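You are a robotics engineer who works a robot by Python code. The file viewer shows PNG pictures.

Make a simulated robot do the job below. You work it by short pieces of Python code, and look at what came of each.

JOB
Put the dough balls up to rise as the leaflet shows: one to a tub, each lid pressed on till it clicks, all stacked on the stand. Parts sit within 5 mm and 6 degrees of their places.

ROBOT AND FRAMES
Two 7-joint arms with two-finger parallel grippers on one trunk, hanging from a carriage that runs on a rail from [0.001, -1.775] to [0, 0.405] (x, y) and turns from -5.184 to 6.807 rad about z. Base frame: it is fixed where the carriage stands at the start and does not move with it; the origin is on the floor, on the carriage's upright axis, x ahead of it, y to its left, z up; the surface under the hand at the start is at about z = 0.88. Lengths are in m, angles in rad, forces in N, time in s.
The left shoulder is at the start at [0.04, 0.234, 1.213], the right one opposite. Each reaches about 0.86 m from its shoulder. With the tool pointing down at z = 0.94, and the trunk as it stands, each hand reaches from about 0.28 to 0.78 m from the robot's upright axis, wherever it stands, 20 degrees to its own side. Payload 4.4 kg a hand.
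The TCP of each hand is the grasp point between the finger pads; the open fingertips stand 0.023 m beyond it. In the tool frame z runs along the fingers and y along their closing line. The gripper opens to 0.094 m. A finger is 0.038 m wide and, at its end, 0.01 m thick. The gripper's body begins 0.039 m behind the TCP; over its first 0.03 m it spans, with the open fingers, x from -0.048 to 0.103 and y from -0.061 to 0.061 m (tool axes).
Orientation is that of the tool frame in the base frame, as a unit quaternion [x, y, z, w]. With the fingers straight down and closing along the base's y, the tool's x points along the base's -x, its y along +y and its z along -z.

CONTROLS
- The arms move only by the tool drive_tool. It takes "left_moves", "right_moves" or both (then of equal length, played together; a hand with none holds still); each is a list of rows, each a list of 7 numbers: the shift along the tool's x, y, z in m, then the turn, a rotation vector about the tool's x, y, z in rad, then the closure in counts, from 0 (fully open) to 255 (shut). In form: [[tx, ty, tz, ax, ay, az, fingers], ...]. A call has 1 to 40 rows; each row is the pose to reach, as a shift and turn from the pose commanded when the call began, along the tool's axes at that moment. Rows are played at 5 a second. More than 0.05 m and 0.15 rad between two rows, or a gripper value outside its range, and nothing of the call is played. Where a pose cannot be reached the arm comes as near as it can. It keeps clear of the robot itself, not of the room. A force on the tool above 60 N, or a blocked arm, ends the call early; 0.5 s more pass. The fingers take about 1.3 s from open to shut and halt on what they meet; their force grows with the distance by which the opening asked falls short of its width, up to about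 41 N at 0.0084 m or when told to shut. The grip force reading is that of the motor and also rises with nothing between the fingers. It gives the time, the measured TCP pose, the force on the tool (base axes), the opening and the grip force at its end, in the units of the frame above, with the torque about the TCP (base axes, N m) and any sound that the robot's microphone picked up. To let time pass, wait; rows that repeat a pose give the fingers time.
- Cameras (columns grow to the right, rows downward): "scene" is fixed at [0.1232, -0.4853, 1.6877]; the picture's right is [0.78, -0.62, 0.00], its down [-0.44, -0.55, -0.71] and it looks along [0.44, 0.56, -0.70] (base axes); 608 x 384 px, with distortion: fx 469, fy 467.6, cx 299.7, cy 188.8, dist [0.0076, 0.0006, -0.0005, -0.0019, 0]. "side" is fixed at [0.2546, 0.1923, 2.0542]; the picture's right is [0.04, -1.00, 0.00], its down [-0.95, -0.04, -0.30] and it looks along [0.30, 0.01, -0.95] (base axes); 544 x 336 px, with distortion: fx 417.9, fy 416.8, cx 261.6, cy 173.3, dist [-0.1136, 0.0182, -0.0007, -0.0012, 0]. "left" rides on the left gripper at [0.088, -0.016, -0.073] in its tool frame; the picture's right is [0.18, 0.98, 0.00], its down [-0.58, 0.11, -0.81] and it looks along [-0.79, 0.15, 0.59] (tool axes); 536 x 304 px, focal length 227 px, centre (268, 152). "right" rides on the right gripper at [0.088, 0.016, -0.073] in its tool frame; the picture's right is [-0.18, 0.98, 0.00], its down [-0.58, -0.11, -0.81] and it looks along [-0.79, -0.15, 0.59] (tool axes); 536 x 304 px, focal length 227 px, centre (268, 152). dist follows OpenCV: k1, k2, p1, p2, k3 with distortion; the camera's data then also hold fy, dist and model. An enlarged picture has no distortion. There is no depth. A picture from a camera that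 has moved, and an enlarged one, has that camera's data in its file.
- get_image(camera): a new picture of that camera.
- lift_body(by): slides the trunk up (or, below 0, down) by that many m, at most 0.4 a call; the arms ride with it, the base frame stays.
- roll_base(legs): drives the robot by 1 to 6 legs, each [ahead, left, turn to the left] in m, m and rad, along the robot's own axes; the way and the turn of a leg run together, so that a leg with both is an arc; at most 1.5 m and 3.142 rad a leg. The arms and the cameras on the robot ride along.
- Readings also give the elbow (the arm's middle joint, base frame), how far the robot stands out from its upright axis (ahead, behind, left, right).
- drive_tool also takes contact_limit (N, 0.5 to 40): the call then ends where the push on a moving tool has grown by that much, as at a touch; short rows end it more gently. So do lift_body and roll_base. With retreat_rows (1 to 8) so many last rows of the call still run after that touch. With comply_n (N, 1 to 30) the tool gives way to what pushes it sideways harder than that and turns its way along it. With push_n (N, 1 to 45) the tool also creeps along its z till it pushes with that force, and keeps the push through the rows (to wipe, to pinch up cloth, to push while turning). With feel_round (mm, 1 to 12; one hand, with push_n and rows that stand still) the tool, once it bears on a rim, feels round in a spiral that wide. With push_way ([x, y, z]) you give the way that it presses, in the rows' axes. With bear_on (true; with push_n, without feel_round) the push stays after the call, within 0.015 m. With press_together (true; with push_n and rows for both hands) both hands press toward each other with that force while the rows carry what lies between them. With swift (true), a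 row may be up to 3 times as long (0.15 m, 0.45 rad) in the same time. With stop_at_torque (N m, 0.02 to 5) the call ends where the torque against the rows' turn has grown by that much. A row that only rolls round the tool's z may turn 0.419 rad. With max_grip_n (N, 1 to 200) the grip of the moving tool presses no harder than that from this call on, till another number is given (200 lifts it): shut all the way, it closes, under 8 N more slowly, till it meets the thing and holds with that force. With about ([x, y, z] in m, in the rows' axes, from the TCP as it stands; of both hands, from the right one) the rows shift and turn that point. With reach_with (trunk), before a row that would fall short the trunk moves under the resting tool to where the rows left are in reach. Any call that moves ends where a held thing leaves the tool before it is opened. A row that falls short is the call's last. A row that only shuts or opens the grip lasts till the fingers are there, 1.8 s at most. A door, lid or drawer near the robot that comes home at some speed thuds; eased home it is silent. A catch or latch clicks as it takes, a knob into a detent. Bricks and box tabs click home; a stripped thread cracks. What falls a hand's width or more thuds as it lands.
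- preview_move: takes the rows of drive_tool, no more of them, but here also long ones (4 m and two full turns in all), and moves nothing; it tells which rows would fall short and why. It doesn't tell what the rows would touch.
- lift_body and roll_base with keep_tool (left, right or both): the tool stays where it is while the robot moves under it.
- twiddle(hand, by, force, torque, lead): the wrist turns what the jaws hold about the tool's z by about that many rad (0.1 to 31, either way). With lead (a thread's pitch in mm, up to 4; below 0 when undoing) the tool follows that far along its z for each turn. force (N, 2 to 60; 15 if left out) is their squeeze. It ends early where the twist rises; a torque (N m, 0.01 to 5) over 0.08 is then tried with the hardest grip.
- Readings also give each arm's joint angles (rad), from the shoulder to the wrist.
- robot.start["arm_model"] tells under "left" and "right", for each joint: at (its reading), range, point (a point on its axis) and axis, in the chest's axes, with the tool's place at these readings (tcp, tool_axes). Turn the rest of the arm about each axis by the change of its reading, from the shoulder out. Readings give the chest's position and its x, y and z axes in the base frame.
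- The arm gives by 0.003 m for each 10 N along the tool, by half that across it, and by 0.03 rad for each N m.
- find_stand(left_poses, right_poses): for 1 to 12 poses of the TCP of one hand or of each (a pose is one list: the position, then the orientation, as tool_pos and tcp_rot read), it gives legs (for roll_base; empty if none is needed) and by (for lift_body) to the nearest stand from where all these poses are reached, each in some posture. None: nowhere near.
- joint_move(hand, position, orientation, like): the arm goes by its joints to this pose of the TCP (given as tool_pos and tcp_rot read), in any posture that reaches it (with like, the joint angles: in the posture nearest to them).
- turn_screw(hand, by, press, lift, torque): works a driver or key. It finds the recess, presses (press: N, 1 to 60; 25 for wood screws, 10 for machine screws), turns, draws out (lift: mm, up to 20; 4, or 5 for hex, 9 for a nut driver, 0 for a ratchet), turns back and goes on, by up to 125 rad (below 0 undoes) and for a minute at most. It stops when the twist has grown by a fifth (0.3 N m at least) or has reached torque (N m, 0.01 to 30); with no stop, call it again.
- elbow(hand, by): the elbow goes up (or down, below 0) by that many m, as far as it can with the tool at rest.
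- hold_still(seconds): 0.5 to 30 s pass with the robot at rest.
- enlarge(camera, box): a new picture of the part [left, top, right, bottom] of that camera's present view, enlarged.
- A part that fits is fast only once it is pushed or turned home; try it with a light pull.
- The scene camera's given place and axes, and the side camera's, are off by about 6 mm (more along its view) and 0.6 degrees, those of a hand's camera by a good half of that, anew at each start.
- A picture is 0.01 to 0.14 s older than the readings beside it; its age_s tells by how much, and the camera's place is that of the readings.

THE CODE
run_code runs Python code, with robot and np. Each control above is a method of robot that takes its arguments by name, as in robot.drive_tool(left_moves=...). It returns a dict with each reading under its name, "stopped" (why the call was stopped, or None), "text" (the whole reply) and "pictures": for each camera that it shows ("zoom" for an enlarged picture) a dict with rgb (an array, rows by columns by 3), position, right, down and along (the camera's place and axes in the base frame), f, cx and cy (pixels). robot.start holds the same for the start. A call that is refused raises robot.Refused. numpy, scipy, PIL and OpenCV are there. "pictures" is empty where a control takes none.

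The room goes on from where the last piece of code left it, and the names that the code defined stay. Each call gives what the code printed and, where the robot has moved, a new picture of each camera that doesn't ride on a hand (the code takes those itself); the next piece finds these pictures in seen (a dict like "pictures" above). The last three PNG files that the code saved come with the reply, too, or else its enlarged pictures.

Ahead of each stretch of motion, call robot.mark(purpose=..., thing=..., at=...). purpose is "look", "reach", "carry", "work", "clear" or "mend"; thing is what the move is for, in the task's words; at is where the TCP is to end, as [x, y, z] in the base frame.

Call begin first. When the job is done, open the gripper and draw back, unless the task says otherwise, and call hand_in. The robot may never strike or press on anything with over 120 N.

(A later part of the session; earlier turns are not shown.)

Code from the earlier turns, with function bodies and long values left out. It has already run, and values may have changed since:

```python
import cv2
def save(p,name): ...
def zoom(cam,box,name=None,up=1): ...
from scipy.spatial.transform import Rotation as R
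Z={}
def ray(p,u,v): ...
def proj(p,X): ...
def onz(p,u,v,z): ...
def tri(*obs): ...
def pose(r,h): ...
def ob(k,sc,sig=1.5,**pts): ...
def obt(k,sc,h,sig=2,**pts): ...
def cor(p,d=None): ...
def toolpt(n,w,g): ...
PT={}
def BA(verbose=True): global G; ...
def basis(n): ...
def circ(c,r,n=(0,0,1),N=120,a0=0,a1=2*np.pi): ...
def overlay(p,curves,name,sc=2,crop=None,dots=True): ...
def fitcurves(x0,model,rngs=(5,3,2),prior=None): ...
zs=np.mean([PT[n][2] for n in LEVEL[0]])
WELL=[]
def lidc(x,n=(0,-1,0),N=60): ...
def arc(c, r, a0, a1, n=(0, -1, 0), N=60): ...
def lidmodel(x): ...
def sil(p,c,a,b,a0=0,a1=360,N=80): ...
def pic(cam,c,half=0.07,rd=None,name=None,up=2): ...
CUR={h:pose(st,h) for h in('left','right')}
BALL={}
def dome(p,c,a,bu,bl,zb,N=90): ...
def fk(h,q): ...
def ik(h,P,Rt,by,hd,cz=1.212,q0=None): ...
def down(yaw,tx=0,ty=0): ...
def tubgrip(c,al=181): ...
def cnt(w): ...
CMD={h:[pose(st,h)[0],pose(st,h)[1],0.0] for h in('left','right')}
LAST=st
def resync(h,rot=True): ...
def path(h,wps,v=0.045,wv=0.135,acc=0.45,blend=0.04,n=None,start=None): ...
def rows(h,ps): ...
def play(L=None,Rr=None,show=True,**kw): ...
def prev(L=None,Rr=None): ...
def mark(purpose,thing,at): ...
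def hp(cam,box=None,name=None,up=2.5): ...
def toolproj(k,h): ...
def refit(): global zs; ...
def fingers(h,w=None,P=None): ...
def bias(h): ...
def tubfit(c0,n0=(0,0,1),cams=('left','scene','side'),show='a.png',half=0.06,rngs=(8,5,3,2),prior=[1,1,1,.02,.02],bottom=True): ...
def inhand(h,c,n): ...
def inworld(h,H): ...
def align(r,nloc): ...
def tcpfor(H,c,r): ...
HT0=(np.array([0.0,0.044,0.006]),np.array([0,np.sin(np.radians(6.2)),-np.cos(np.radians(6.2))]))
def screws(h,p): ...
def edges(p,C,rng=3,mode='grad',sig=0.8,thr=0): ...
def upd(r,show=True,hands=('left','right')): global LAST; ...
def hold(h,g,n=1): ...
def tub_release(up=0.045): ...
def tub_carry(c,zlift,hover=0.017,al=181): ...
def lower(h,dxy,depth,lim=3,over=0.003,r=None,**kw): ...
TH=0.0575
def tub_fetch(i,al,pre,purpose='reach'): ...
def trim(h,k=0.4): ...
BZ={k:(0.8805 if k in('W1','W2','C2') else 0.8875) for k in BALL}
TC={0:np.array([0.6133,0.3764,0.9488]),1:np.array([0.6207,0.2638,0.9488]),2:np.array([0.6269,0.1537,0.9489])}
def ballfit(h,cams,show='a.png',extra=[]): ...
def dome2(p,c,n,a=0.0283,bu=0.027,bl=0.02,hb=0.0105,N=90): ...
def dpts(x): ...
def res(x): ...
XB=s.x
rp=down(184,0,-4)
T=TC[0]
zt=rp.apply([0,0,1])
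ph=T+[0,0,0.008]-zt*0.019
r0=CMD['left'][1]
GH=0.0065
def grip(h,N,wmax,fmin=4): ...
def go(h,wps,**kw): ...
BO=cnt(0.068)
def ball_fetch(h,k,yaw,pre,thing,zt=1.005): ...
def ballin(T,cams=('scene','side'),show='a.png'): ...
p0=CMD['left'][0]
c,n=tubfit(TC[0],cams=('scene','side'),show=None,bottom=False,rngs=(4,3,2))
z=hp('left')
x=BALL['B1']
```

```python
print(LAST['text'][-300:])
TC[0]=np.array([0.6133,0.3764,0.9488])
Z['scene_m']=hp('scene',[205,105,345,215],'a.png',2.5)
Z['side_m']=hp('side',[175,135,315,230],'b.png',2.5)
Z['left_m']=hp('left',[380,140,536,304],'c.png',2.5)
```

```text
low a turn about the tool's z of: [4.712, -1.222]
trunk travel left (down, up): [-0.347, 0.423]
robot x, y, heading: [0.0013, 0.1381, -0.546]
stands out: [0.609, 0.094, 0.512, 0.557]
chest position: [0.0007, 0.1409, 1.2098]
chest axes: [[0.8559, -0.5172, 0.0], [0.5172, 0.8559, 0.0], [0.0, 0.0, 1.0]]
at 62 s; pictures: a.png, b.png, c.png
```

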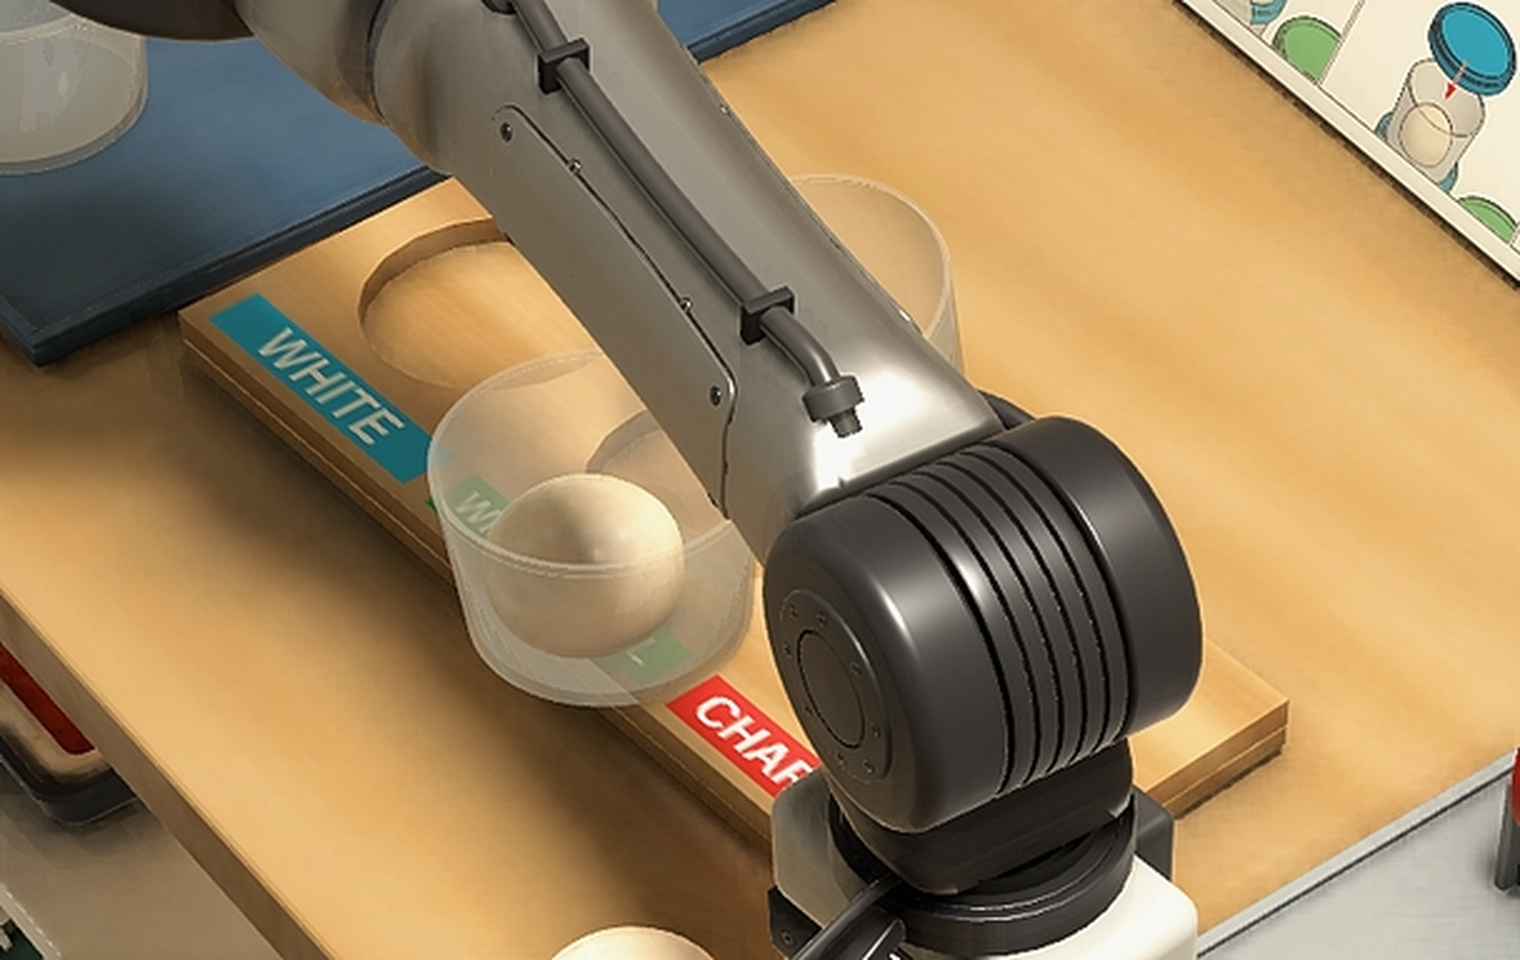

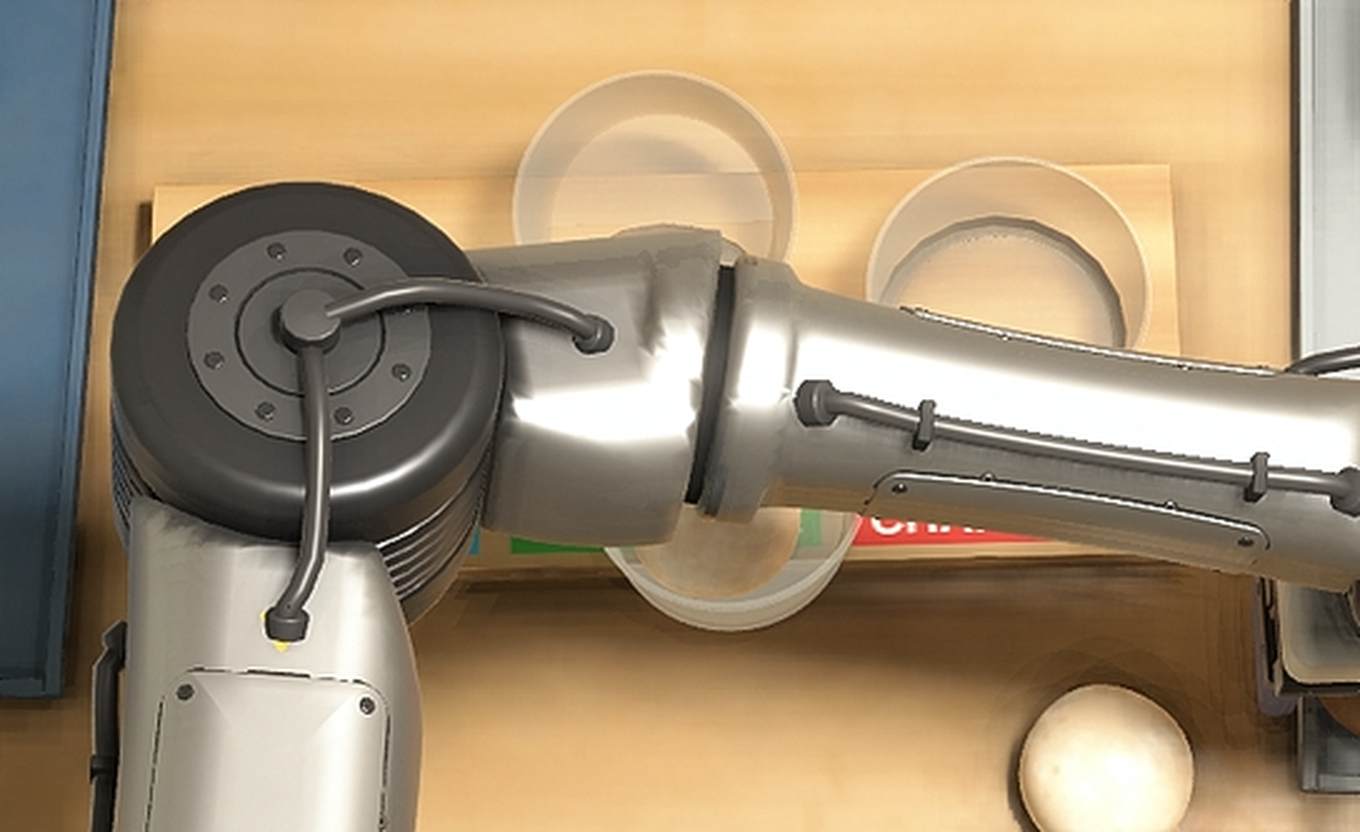

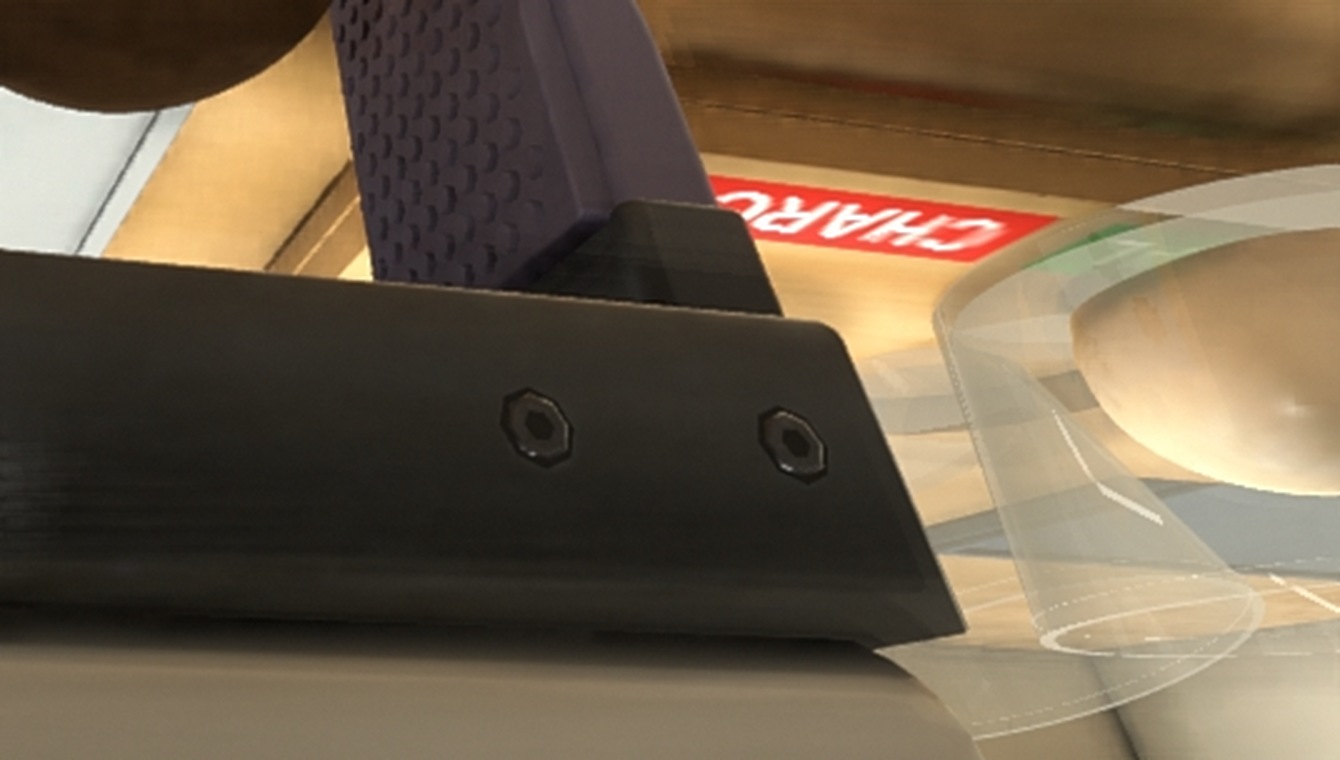

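```python
s,cq=cor(Z['side_m']),cor(Z['scene_m'])
print('stand corners now vs before (px):',proj(cq,[PT['sNL'],PT['sFR']])*2.5,proj(s,[PT['sFL'],PT['sFR']])*2.5)
cw=onz(cq,592/2.5,458/2.5,0.958); cm=onz(s,657/2.5,208/2.5,0.958); print(cw,cm)
cW,nW=tubfit(cw,cams=('scene','side'),rngs=(8,5,3,2),show='a.png',prior=[1,1,.002,.03,.03])
cM,nM=tubfit(cm,cams=('scene','side'),rngs=(8,5,3,2),show='b.png',prior=[1,1,.002,.03,.03])
```

```text
stand corners now vs before (px): [[ 175.7683  309.6563]
 [1284.5704  696.6178]] [[ 149.7173  187.2609]
 [1165.2228  164.4501]]
[0.5614 0.2389 0.958 ] [0.648  0.2641 0.958 ]
tub rim [0.5628 0.2382 0.9589] tilt deg [-0.43 -0.07] foot [0.5632 0.2382 0.9014] (0.27, 224)
tub rim [0.6461 0.264  0.963 ] tilt deg [-5.91 -3.03] foot [0.652  0.267  0.9059] (0.49, 176)
at 62 s; pictures: a.png, b.png
```

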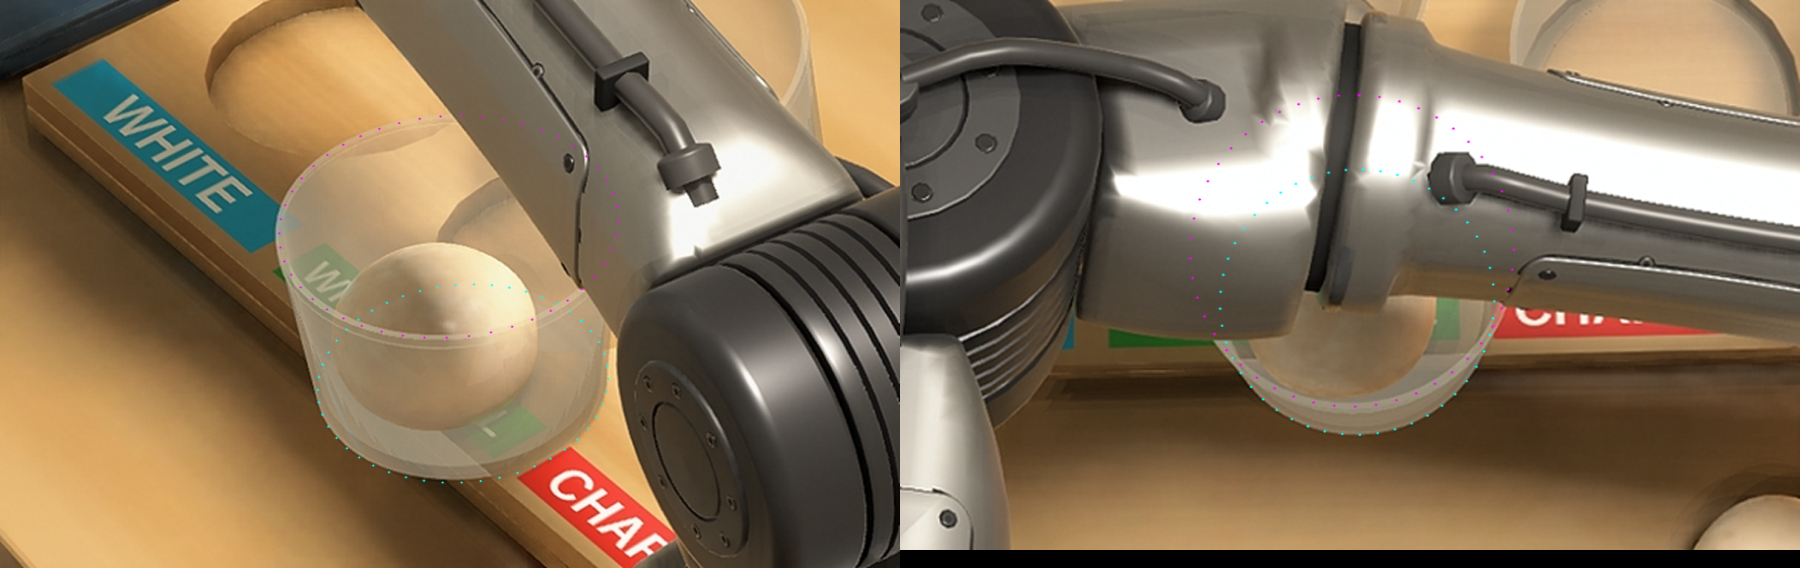

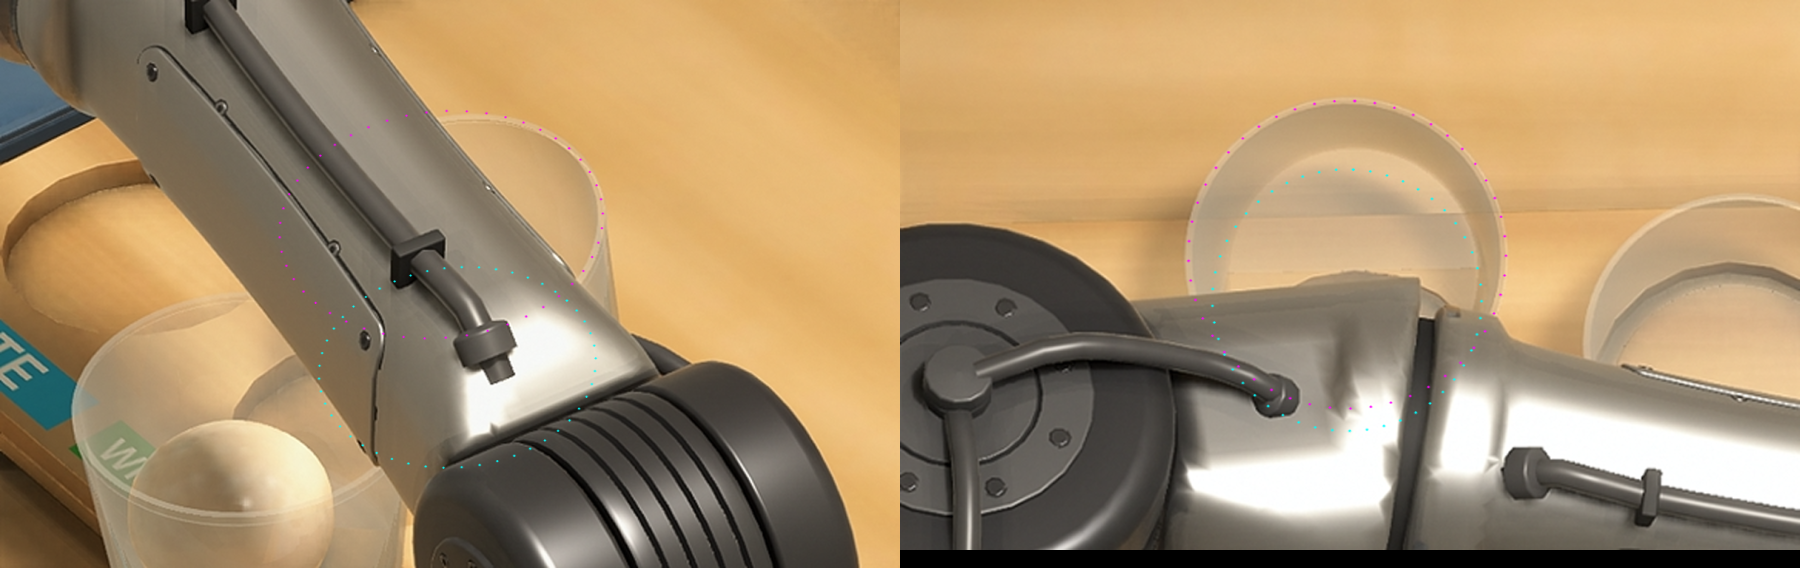

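```python
xb=ballin(cW,cams=('scene',),show=None)
trim('left')
pg,rg=tubgrip(cW,181); pg=pg+[0.0005,0,0.0025]; back=-rg.apply([0,0,1]); OW2=cnt(0.015)
mark('mend','white tub',pg); p0=CMD['left'][0]
go('left',[(p0+[0,0,.07],None,None,0.03),(pg+back*0.06,rg,OW2),(pg+back*0.028,rg,OW2,0.02)],blend=0.025)
cW,nW=tubfit(cW,cams=('scene','left'),rngs=(5,3,2),show='a.png',prior=[1,1,.002,.03,.03])
xb=ballin(cW,cams=('scene','left'),show='b.png')
Z['scene_m']=hp('scene',[205,105,345,215],'c.png',2.5)
```

```text
ball [0.5608 0.2379 0.9158] off centre mm [-1.9 -0.2] (0.7, 39)
t 66.5 stopped: -
  left [0.5177 0.2378 0.9908] err [ 0.5  0.4 -0.5] [ 2. -2. -0.] w 0.0223 grip 0.1 F [-1.4, 0.3, -0.1] T [-0.02, 0.02, -0.02] elb [0.45 0.56 1.19]
tub rim [0.5625 0.2378 0.9592] tilt deg [-0.04  0.04] foot [0.5626 0.2378 0.9017] (0.29, 229)
ball [0.5583 0.2423 0.9165] off centre mm [-4.3  4.5] (0.39, 155)
at 67 s; pictures: scene, side, a.png, b.png, c.png
```

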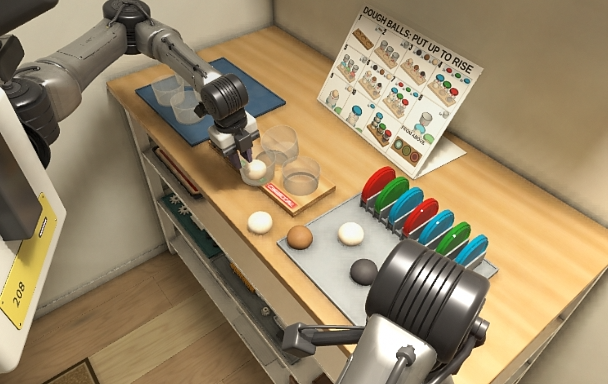

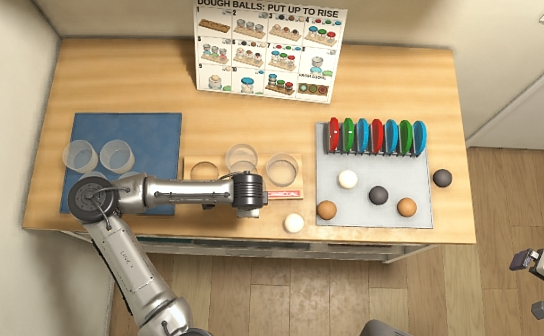

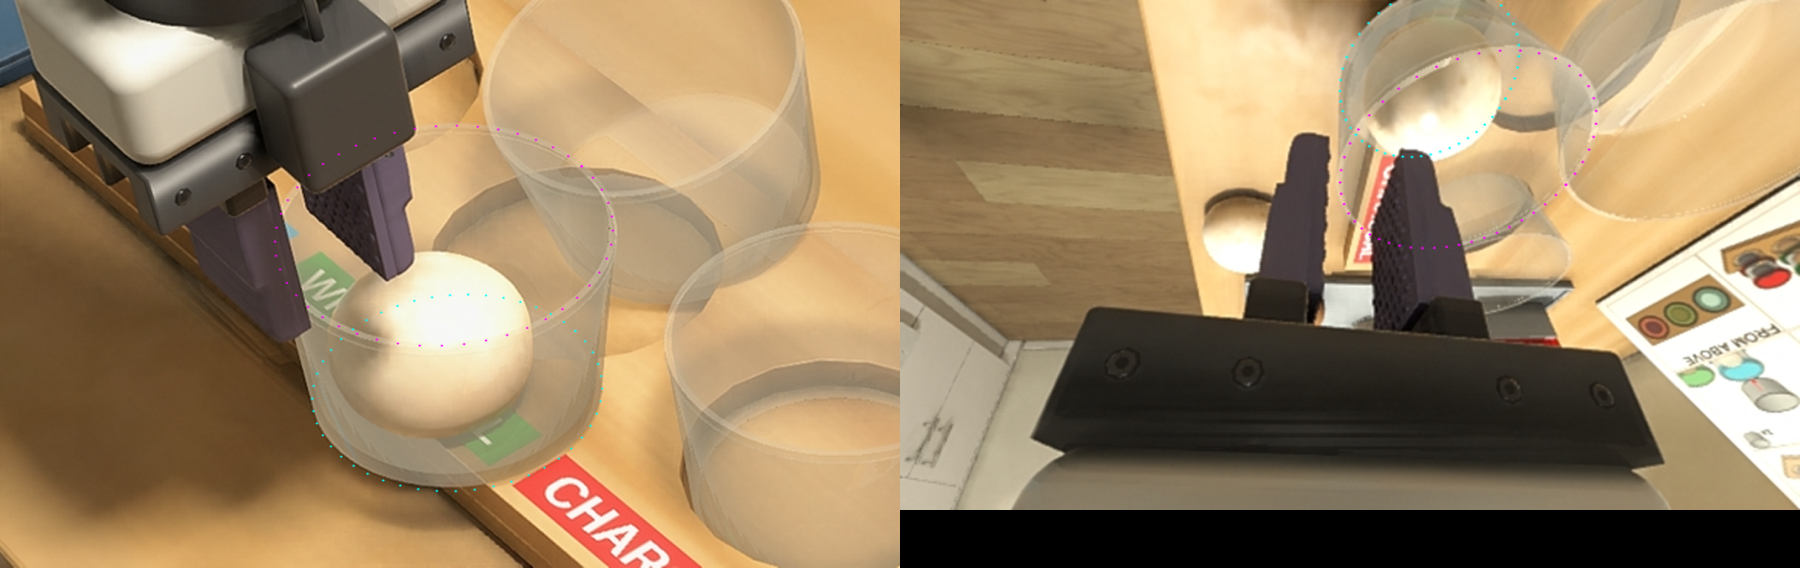

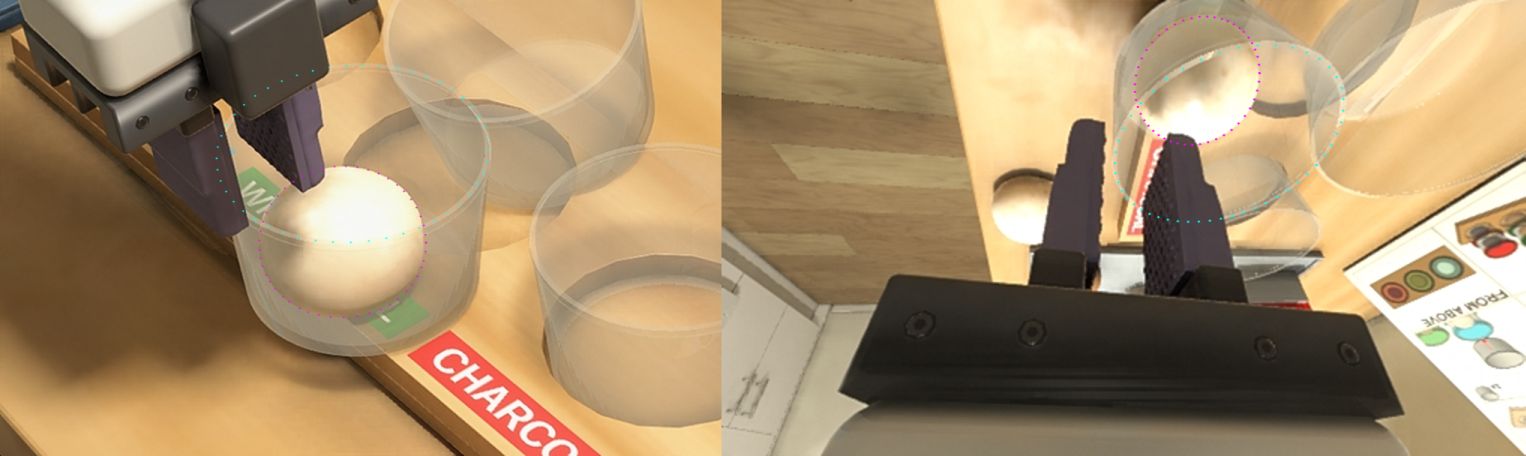

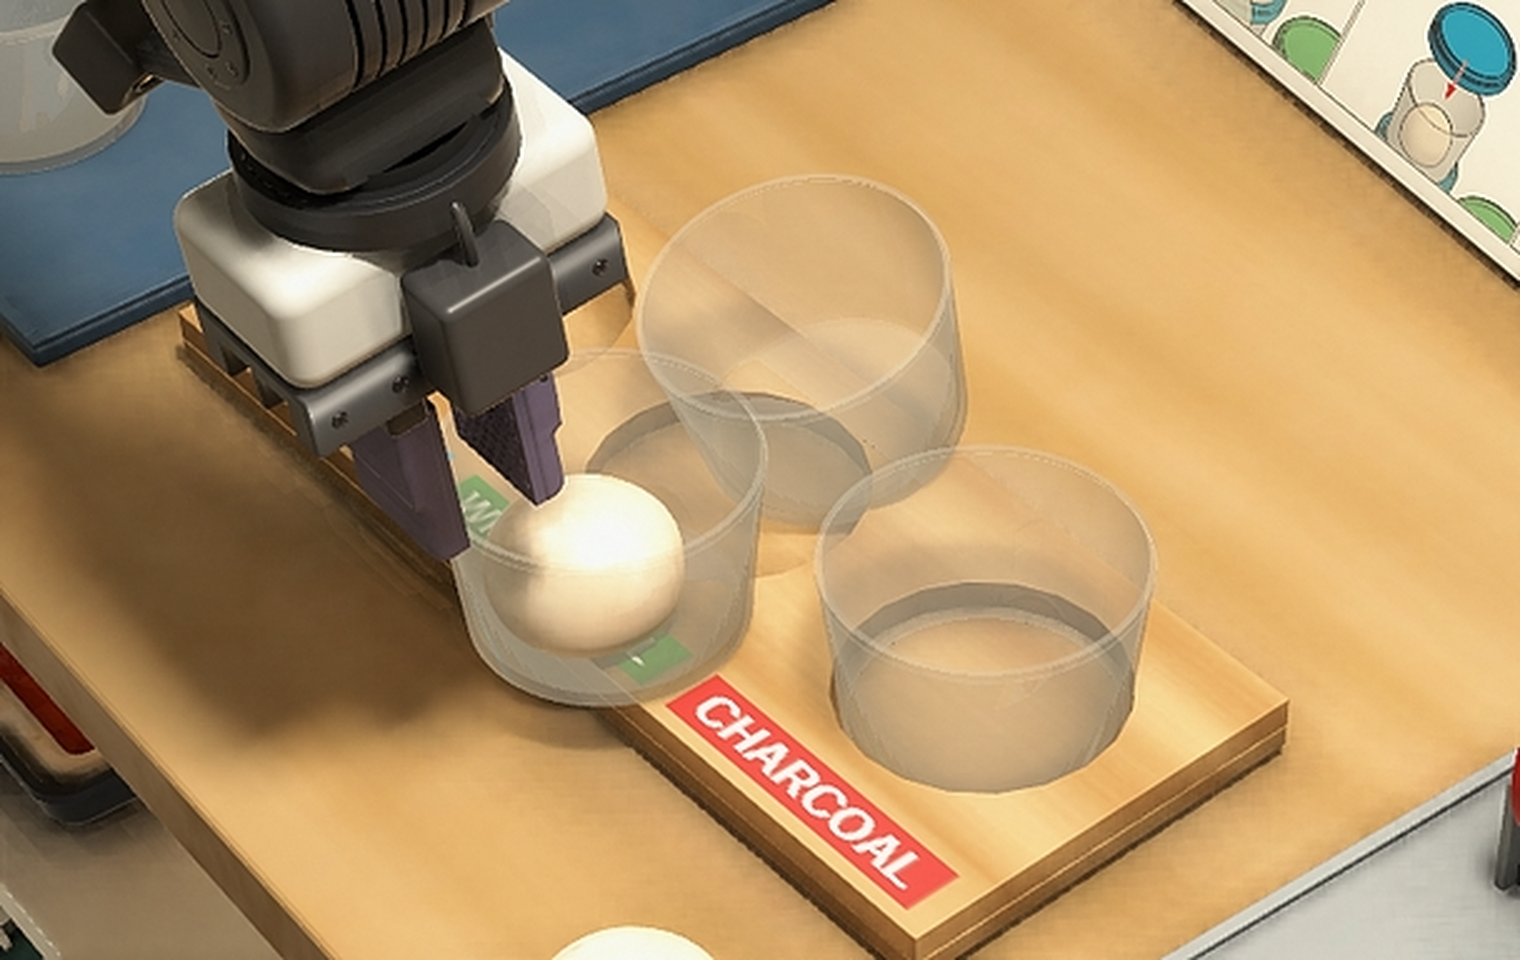

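```python
WELL0=[w.copy() for w in WELL]; SC=np.r_[WELL0[1][:2],zs]
def sxf(x,P): return SC+R.from_euler('z',x[2]).apply(np.array(P)-SC)+[x[0],x[1],0]
def standfit(x0,ps):
    segs=[(a+'NL',a+'NR') for a in'wgc']+[(a+'FL',a+'FR') for a in'wgc']+[(a+'NL',a+'FL') for a in'wgc']+[(a+'NR',a+'FR') for a in'wgc']+[('sNL','sNR'),('sNR','sFR')]
    def model(x):
        o=[]
        for p in ps:
            for a,b in segs: o.append((p,sxf(x,np.linspace(PT[a],PT[b],2+max(8,int(np.linalg.norm(PT[a]-PT[b])/0.005)))[1:-1]),'grad'))
            for w in WELL0: o.append((p,sxf(x,circ([w[0],w[1],zs],0.0421,N=60)),'grad'))
        return o
    return fitcurves(x0,model,rngs=(3,2,1.5,1.5))
x00,q=standfit([0,0,0],[Z['scene_stand'],Z['side_stand']]); print(x00,q)
SX=np.array([0,-0.0012,0])
def restand():
    global SX
    SX,q=standfit(SX,[hp('scene',[200,110,345,220]),hp('side',[175,145,315,215])])
    for i in range(3): WELL[i][:2]=sxf(SX-x00,np.r_[WELL0[i][:2],zs])[:2]
    print('stand shift',SX-x00,q,[w[:2] for w in WELL])
restand()
pg,rg=tubgrip(cW,181); pg=pg+[0.0005,0,0.0025]
mark('mend','white tub',pg)
go('left',[(pg,rg,OW2,0.012)],contact_limit=4)
grip('left',20,0.01)
z=pic('scene',cW-[0,0,.02],0.06,name='a.png')
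```

```text
[-0.0001  0.     -0.0001] (0.25, 886)
stand shift [ 0.0004 -0.0016 -0.0015] (0.26, 636) [array([0.6143, 0.3748]), array([0.6208, 0.2629]), array([0.6274, 0.1511])]
t 68.2 stopped: -
  left [0.521  0.2369 0.9645] err [ 0.9 -0.2  0.8] [ 2. -2. -0.] w 0.0152 grip 0.0 F [0.3, -0.3, 0.4] T [-0.03, 0.0, -0.01] elb [0.45 0.55 1.19]
grip 69.2 0.007 30.3 0 [-0.8, 0.4, 0.0]
at 69 s; pictures: scene, side, a.png
```

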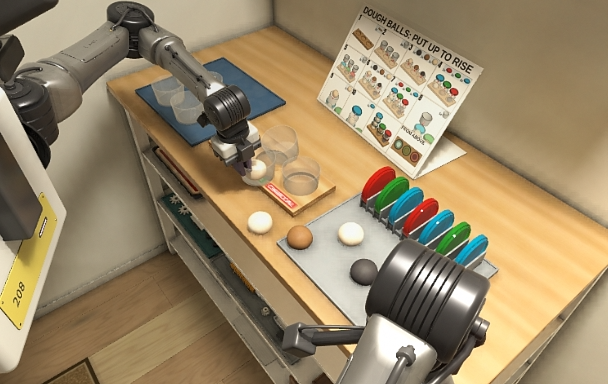

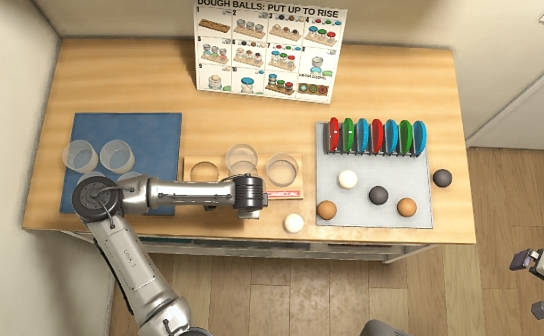

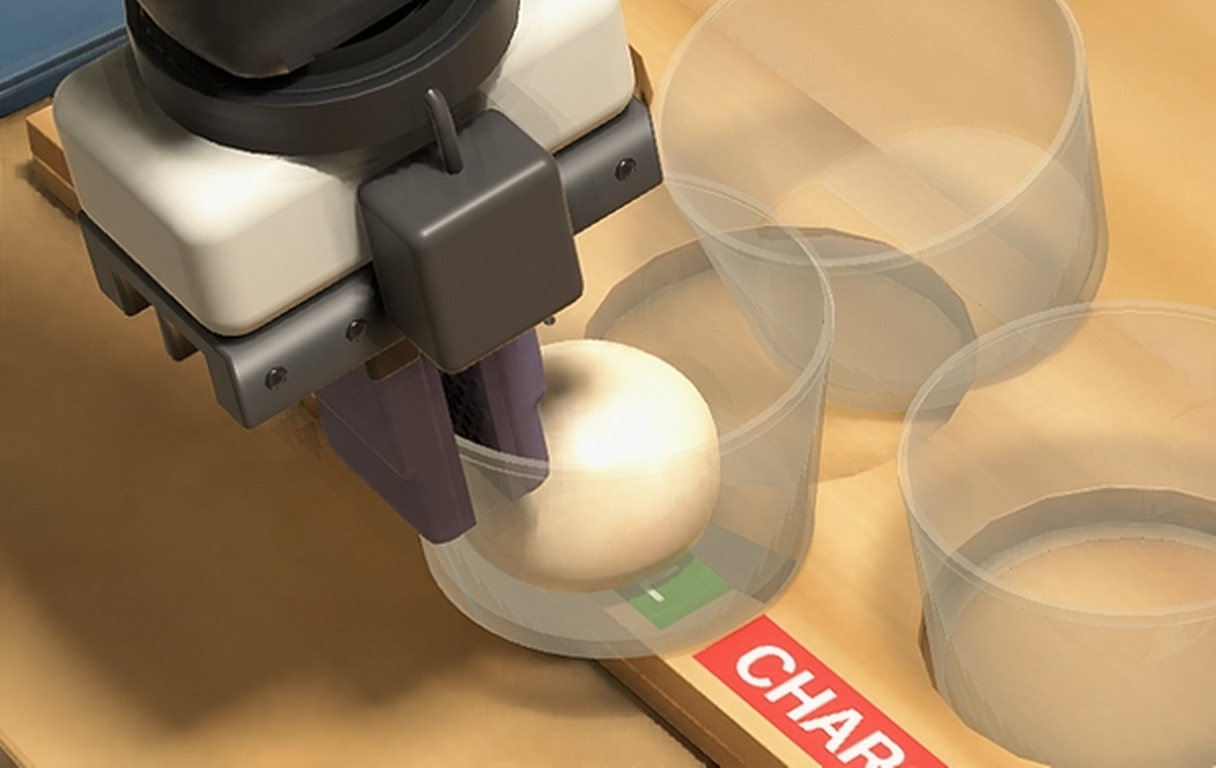

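```python
HT2=(np.array([0.0,0.0413,0.0095]),HT0[1])
pp,rp=tcpfor(HT2,np.r_[WELL[0][:2],0.9487],CMD['left'][1]); p0=CMD['left'][0]; mark('mend','white tub',pp)
go('left',[(p0+[-0.02,0.004,.009],None,None,0.012),([p0[0]-0.012,0.345,pp[2]+0.022],rp,None,0.03),(pp+[0,0,.017],rp,None,0.02)],blend=0.03)
c,n=tubfit(*inworld('left',HT2),cams=('scene','left'),rngs=(6,4,2,2)); print(inhand('left',c,n))
c2,n2=tubfit(c,n,cams=('scene','side'),rngs=(4,2,2),show='b.png'); restand()
```

```text
t 71.7 stopped: -
  left [0.5718 0.3744 0.9731] err [-0.4  0.3  2.4] [ 2.  1. -0.] w 0.0069 grip 30.0 F [-0.1, -0.6, -1.5] T [0.01, 0.02, -0.03] elb [0.36 0.63 1.21]
tub rim [0.6155 0.3758 0.967 ] tilt deg [-0.9  -1.32] foot [0.6164 0.3772 0.9095] (0.29, 206)
(array([0.0007, 0.0428, 0.0108]), array([-0.0209,  0.0913, -0.9956]))
tub rim [0.615  0.3752 0.9675] tilt deg [-0.41 -1.32] foot [0.6154 0.3765 0.91  ] (0.24, 193)
stand shift [ 0.0001 -0.0016  0.0002] (0.25, 840) [array([0.6139, 0.3749]), array([0.6206, 0.263 ]), array([0.6273, 0.1511])]
at 72 s; pictures: scene, side, a.png, b.png
```

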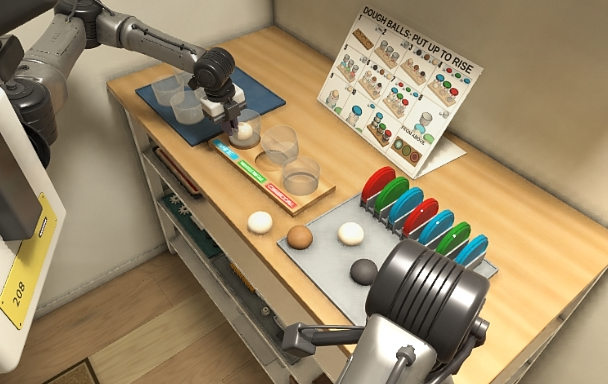

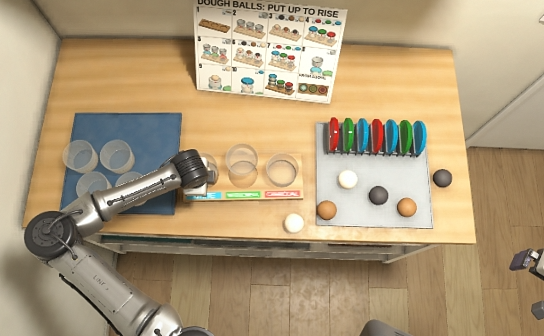

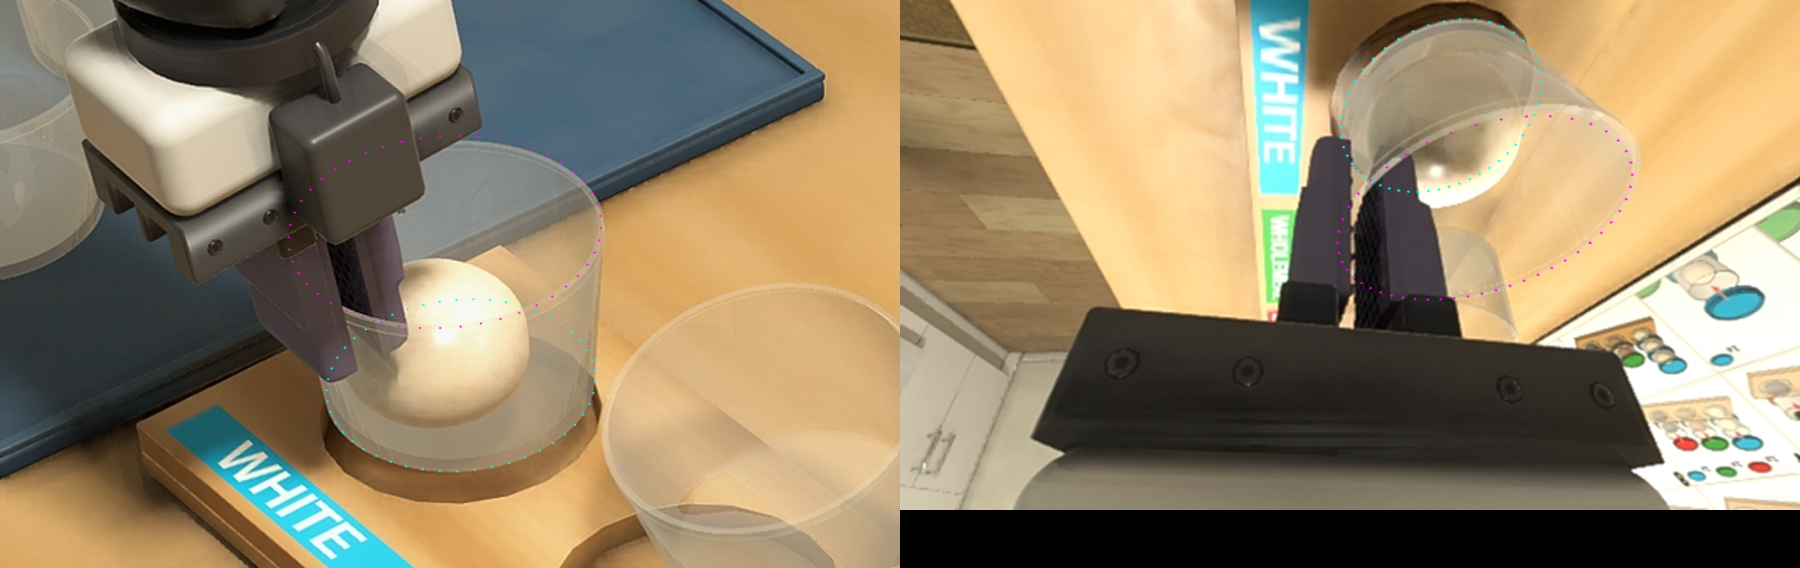

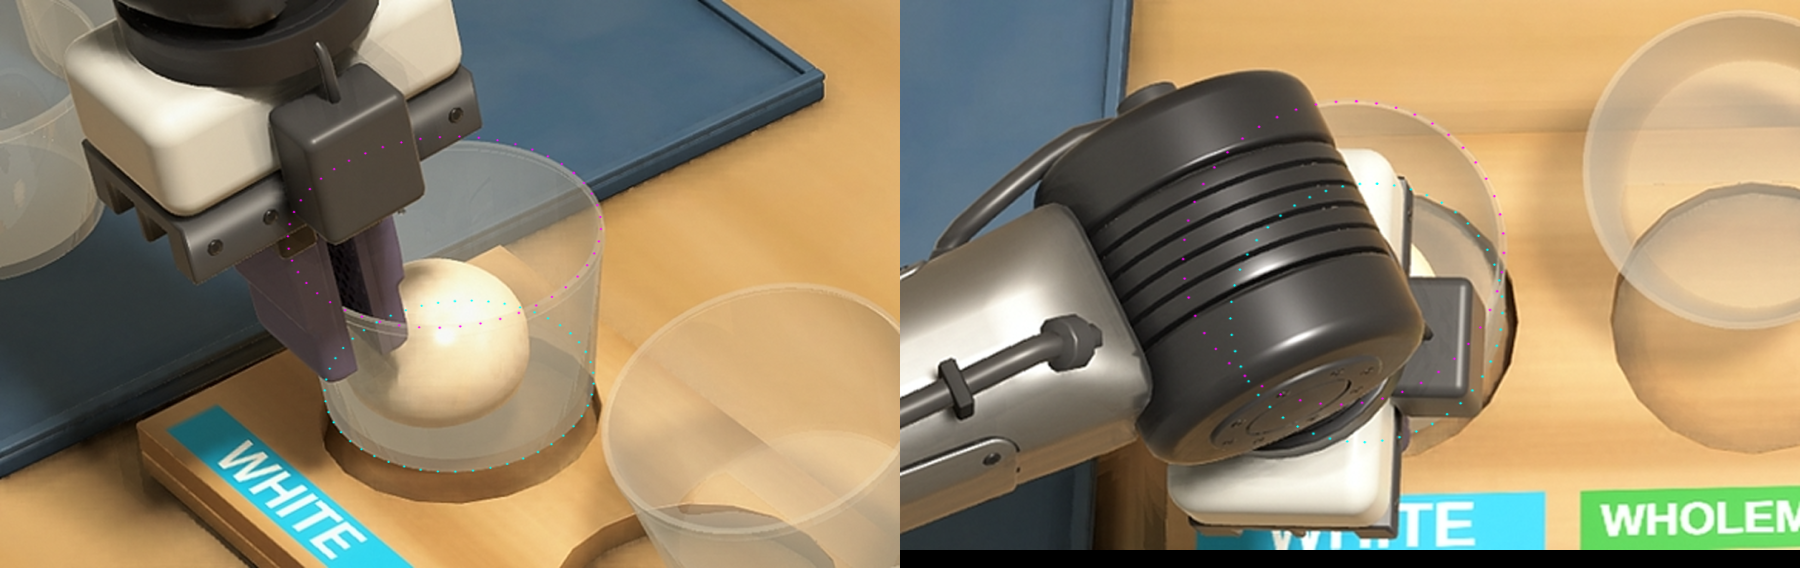

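```python
c,n=tubfit(c+[0,0.001,-0.001],[0.01,0.02,1],cams=('scene','left','side'),rngs=(7,5,4,3,2,2),prior=[1,1,1,.1,.1]); print(inhand('left',c,n))
c1,n1=tubfit(c,n,cams=('left',),rngs=(4,3,2),prior=[1,1,1,.1,.1],show=None)
c2,n2=tubfit(c,n,cams=('scene','side'),rngs=(4,3,2),prior=[1,1,1,.1,.1],show=None)
```

```text
tub rim [0.6164 0.3772 0.9658] tilt deg [ 1.81 -0.33] foot [0.6145 0.3775 0.9083] (0.45, 285)
(array([0.002 , 0.0436, 0.012 ]), array([-0.0043,  0.1386, -0.9903]))
tub rim [0.618  0.3756 0.9636] tilt deg [ 0.53 -0.36] foot [0.6175 0.3759 0.9061] (0.2, 134)
tub rim [0.6156 0.3755 0.9674] tilt deg [ 2.28 -0.45] foot [0.6133 0.376  0.9099] (0.36, 208)
at 72 s; pictures: a.png
```

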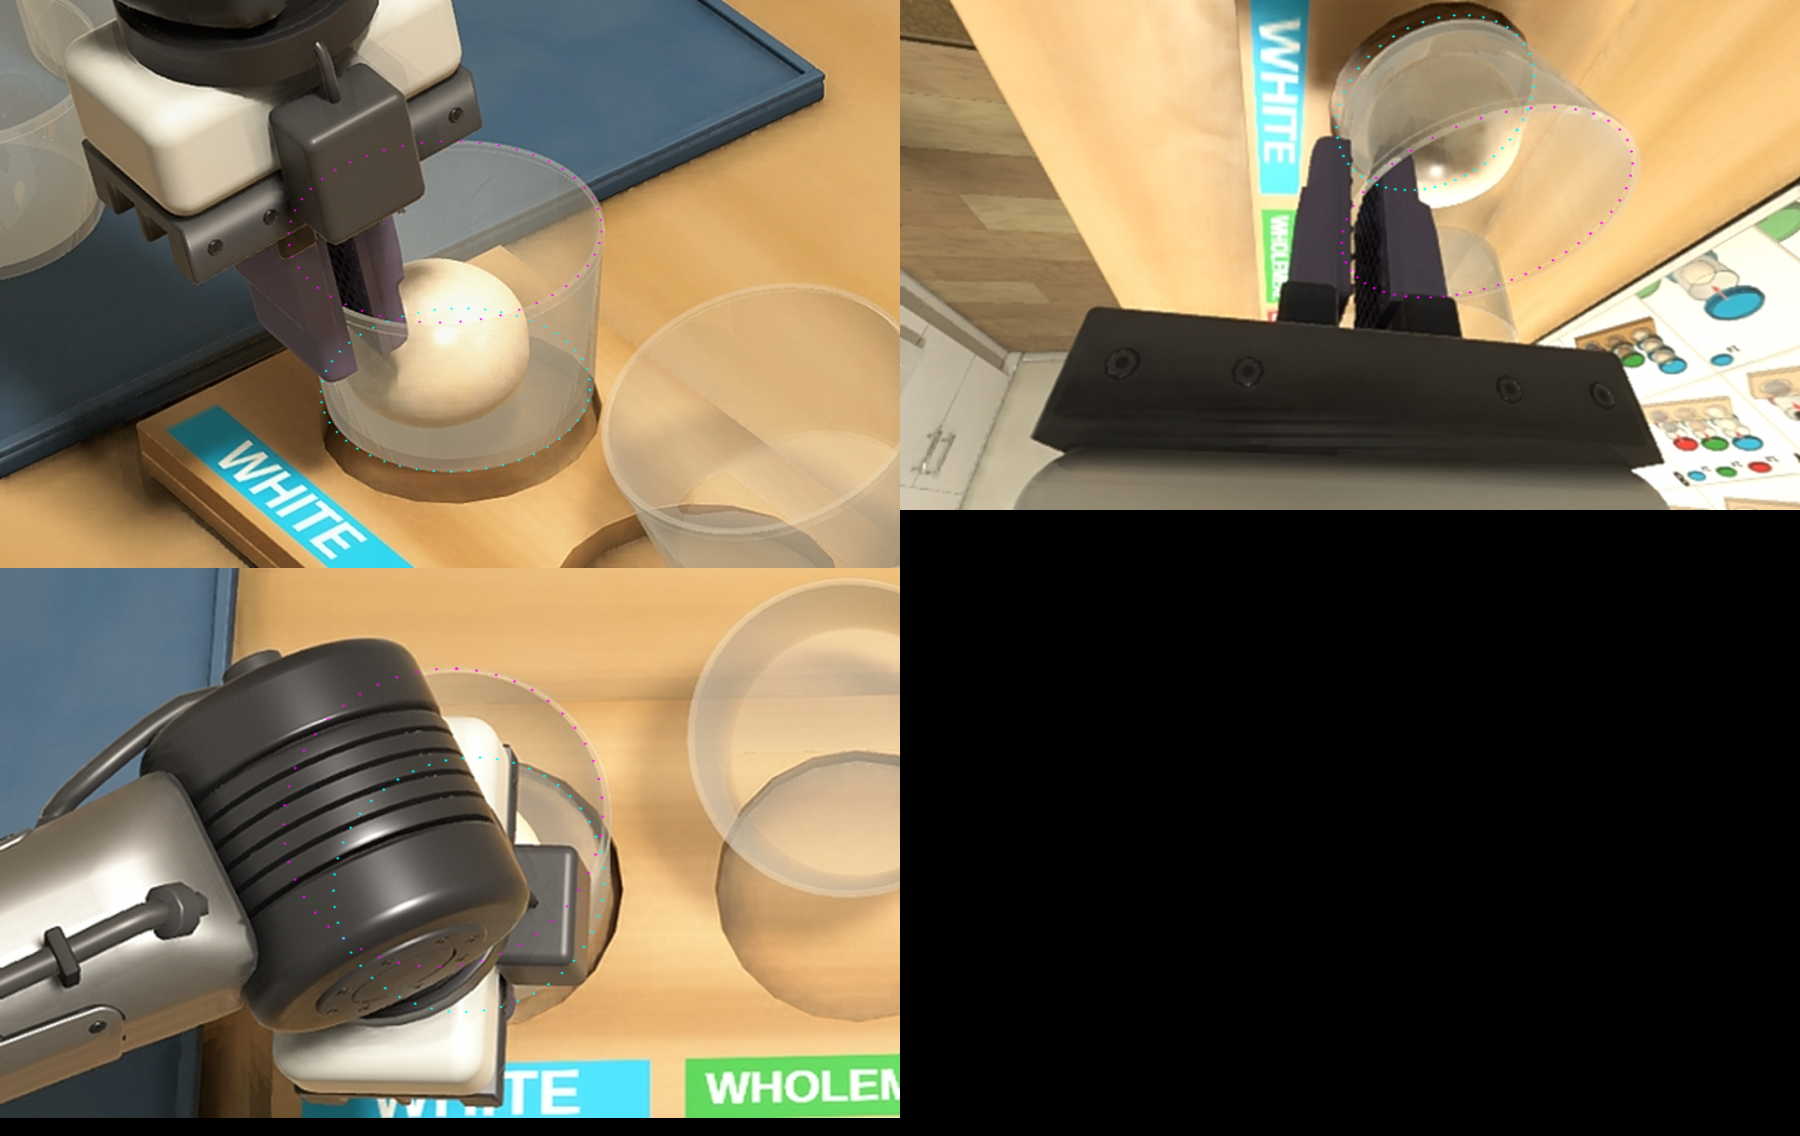

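```python
p=hp('left'); print(fitcurves(WELL[0][:2],lambda x:[(p,circ([x[0],x[1],zs],0.0421),'grad')],rngs=(5,3,2)))
trim('left',0.5); mark('mend','white tub',CMD['left'][0]-[0,0,.018])
lower('left',[-0.0012,-0.0013],0.0178,lim=3.5)
c,n=tubfit(np.r_[WELL[0][:2],0.9487],cams=('scene','side'),rngs=(4,3,2),bottom=False)
xb=ballin(c,cams=('scene','left'),show='b.png')
cM,nM=tubfit([0.647,0.264,0.959],[-0.25,0,1],cams=('scene','side'),rngs=(10,7,5,3,2),show='c.png',prior=[1,1,1,.1,.1])
```

```text
(array([0.615 , 0.3763]), (0.44, 80))
t 73.9 stopped: stopped in row 8 (left hand): the force on the tool changed by as much as was asked; the commanded pose now li
  left [0.572  0.3738 0.9543] err [1.2 0.8 3.2] [ 1. -4. -2.] w 0.0069 grip 29.8 F [-0.2, -0.3, 1.1] T [0.01, -0.02, 0.0] elb [0.37 0.63 1.2 ]
tub rim [0.6145 0.3737 0.9491] tilt deg [-0.13  0.24] foot [0.6146 0.3735 0.8916] (0.26, 122)
ball [0.6116 0.3781 0.9063] off centre mm [-2.9  4.4] (0.51, 133)
tub rim [0.6471 0.2644 0.957 ] tilt deg [-14.88  -0.76] foot [0.6615 0.2651 0.9014] (0.25, 302)
at 74 s; pictures: scene, side, a.png, b.png, c.png
```

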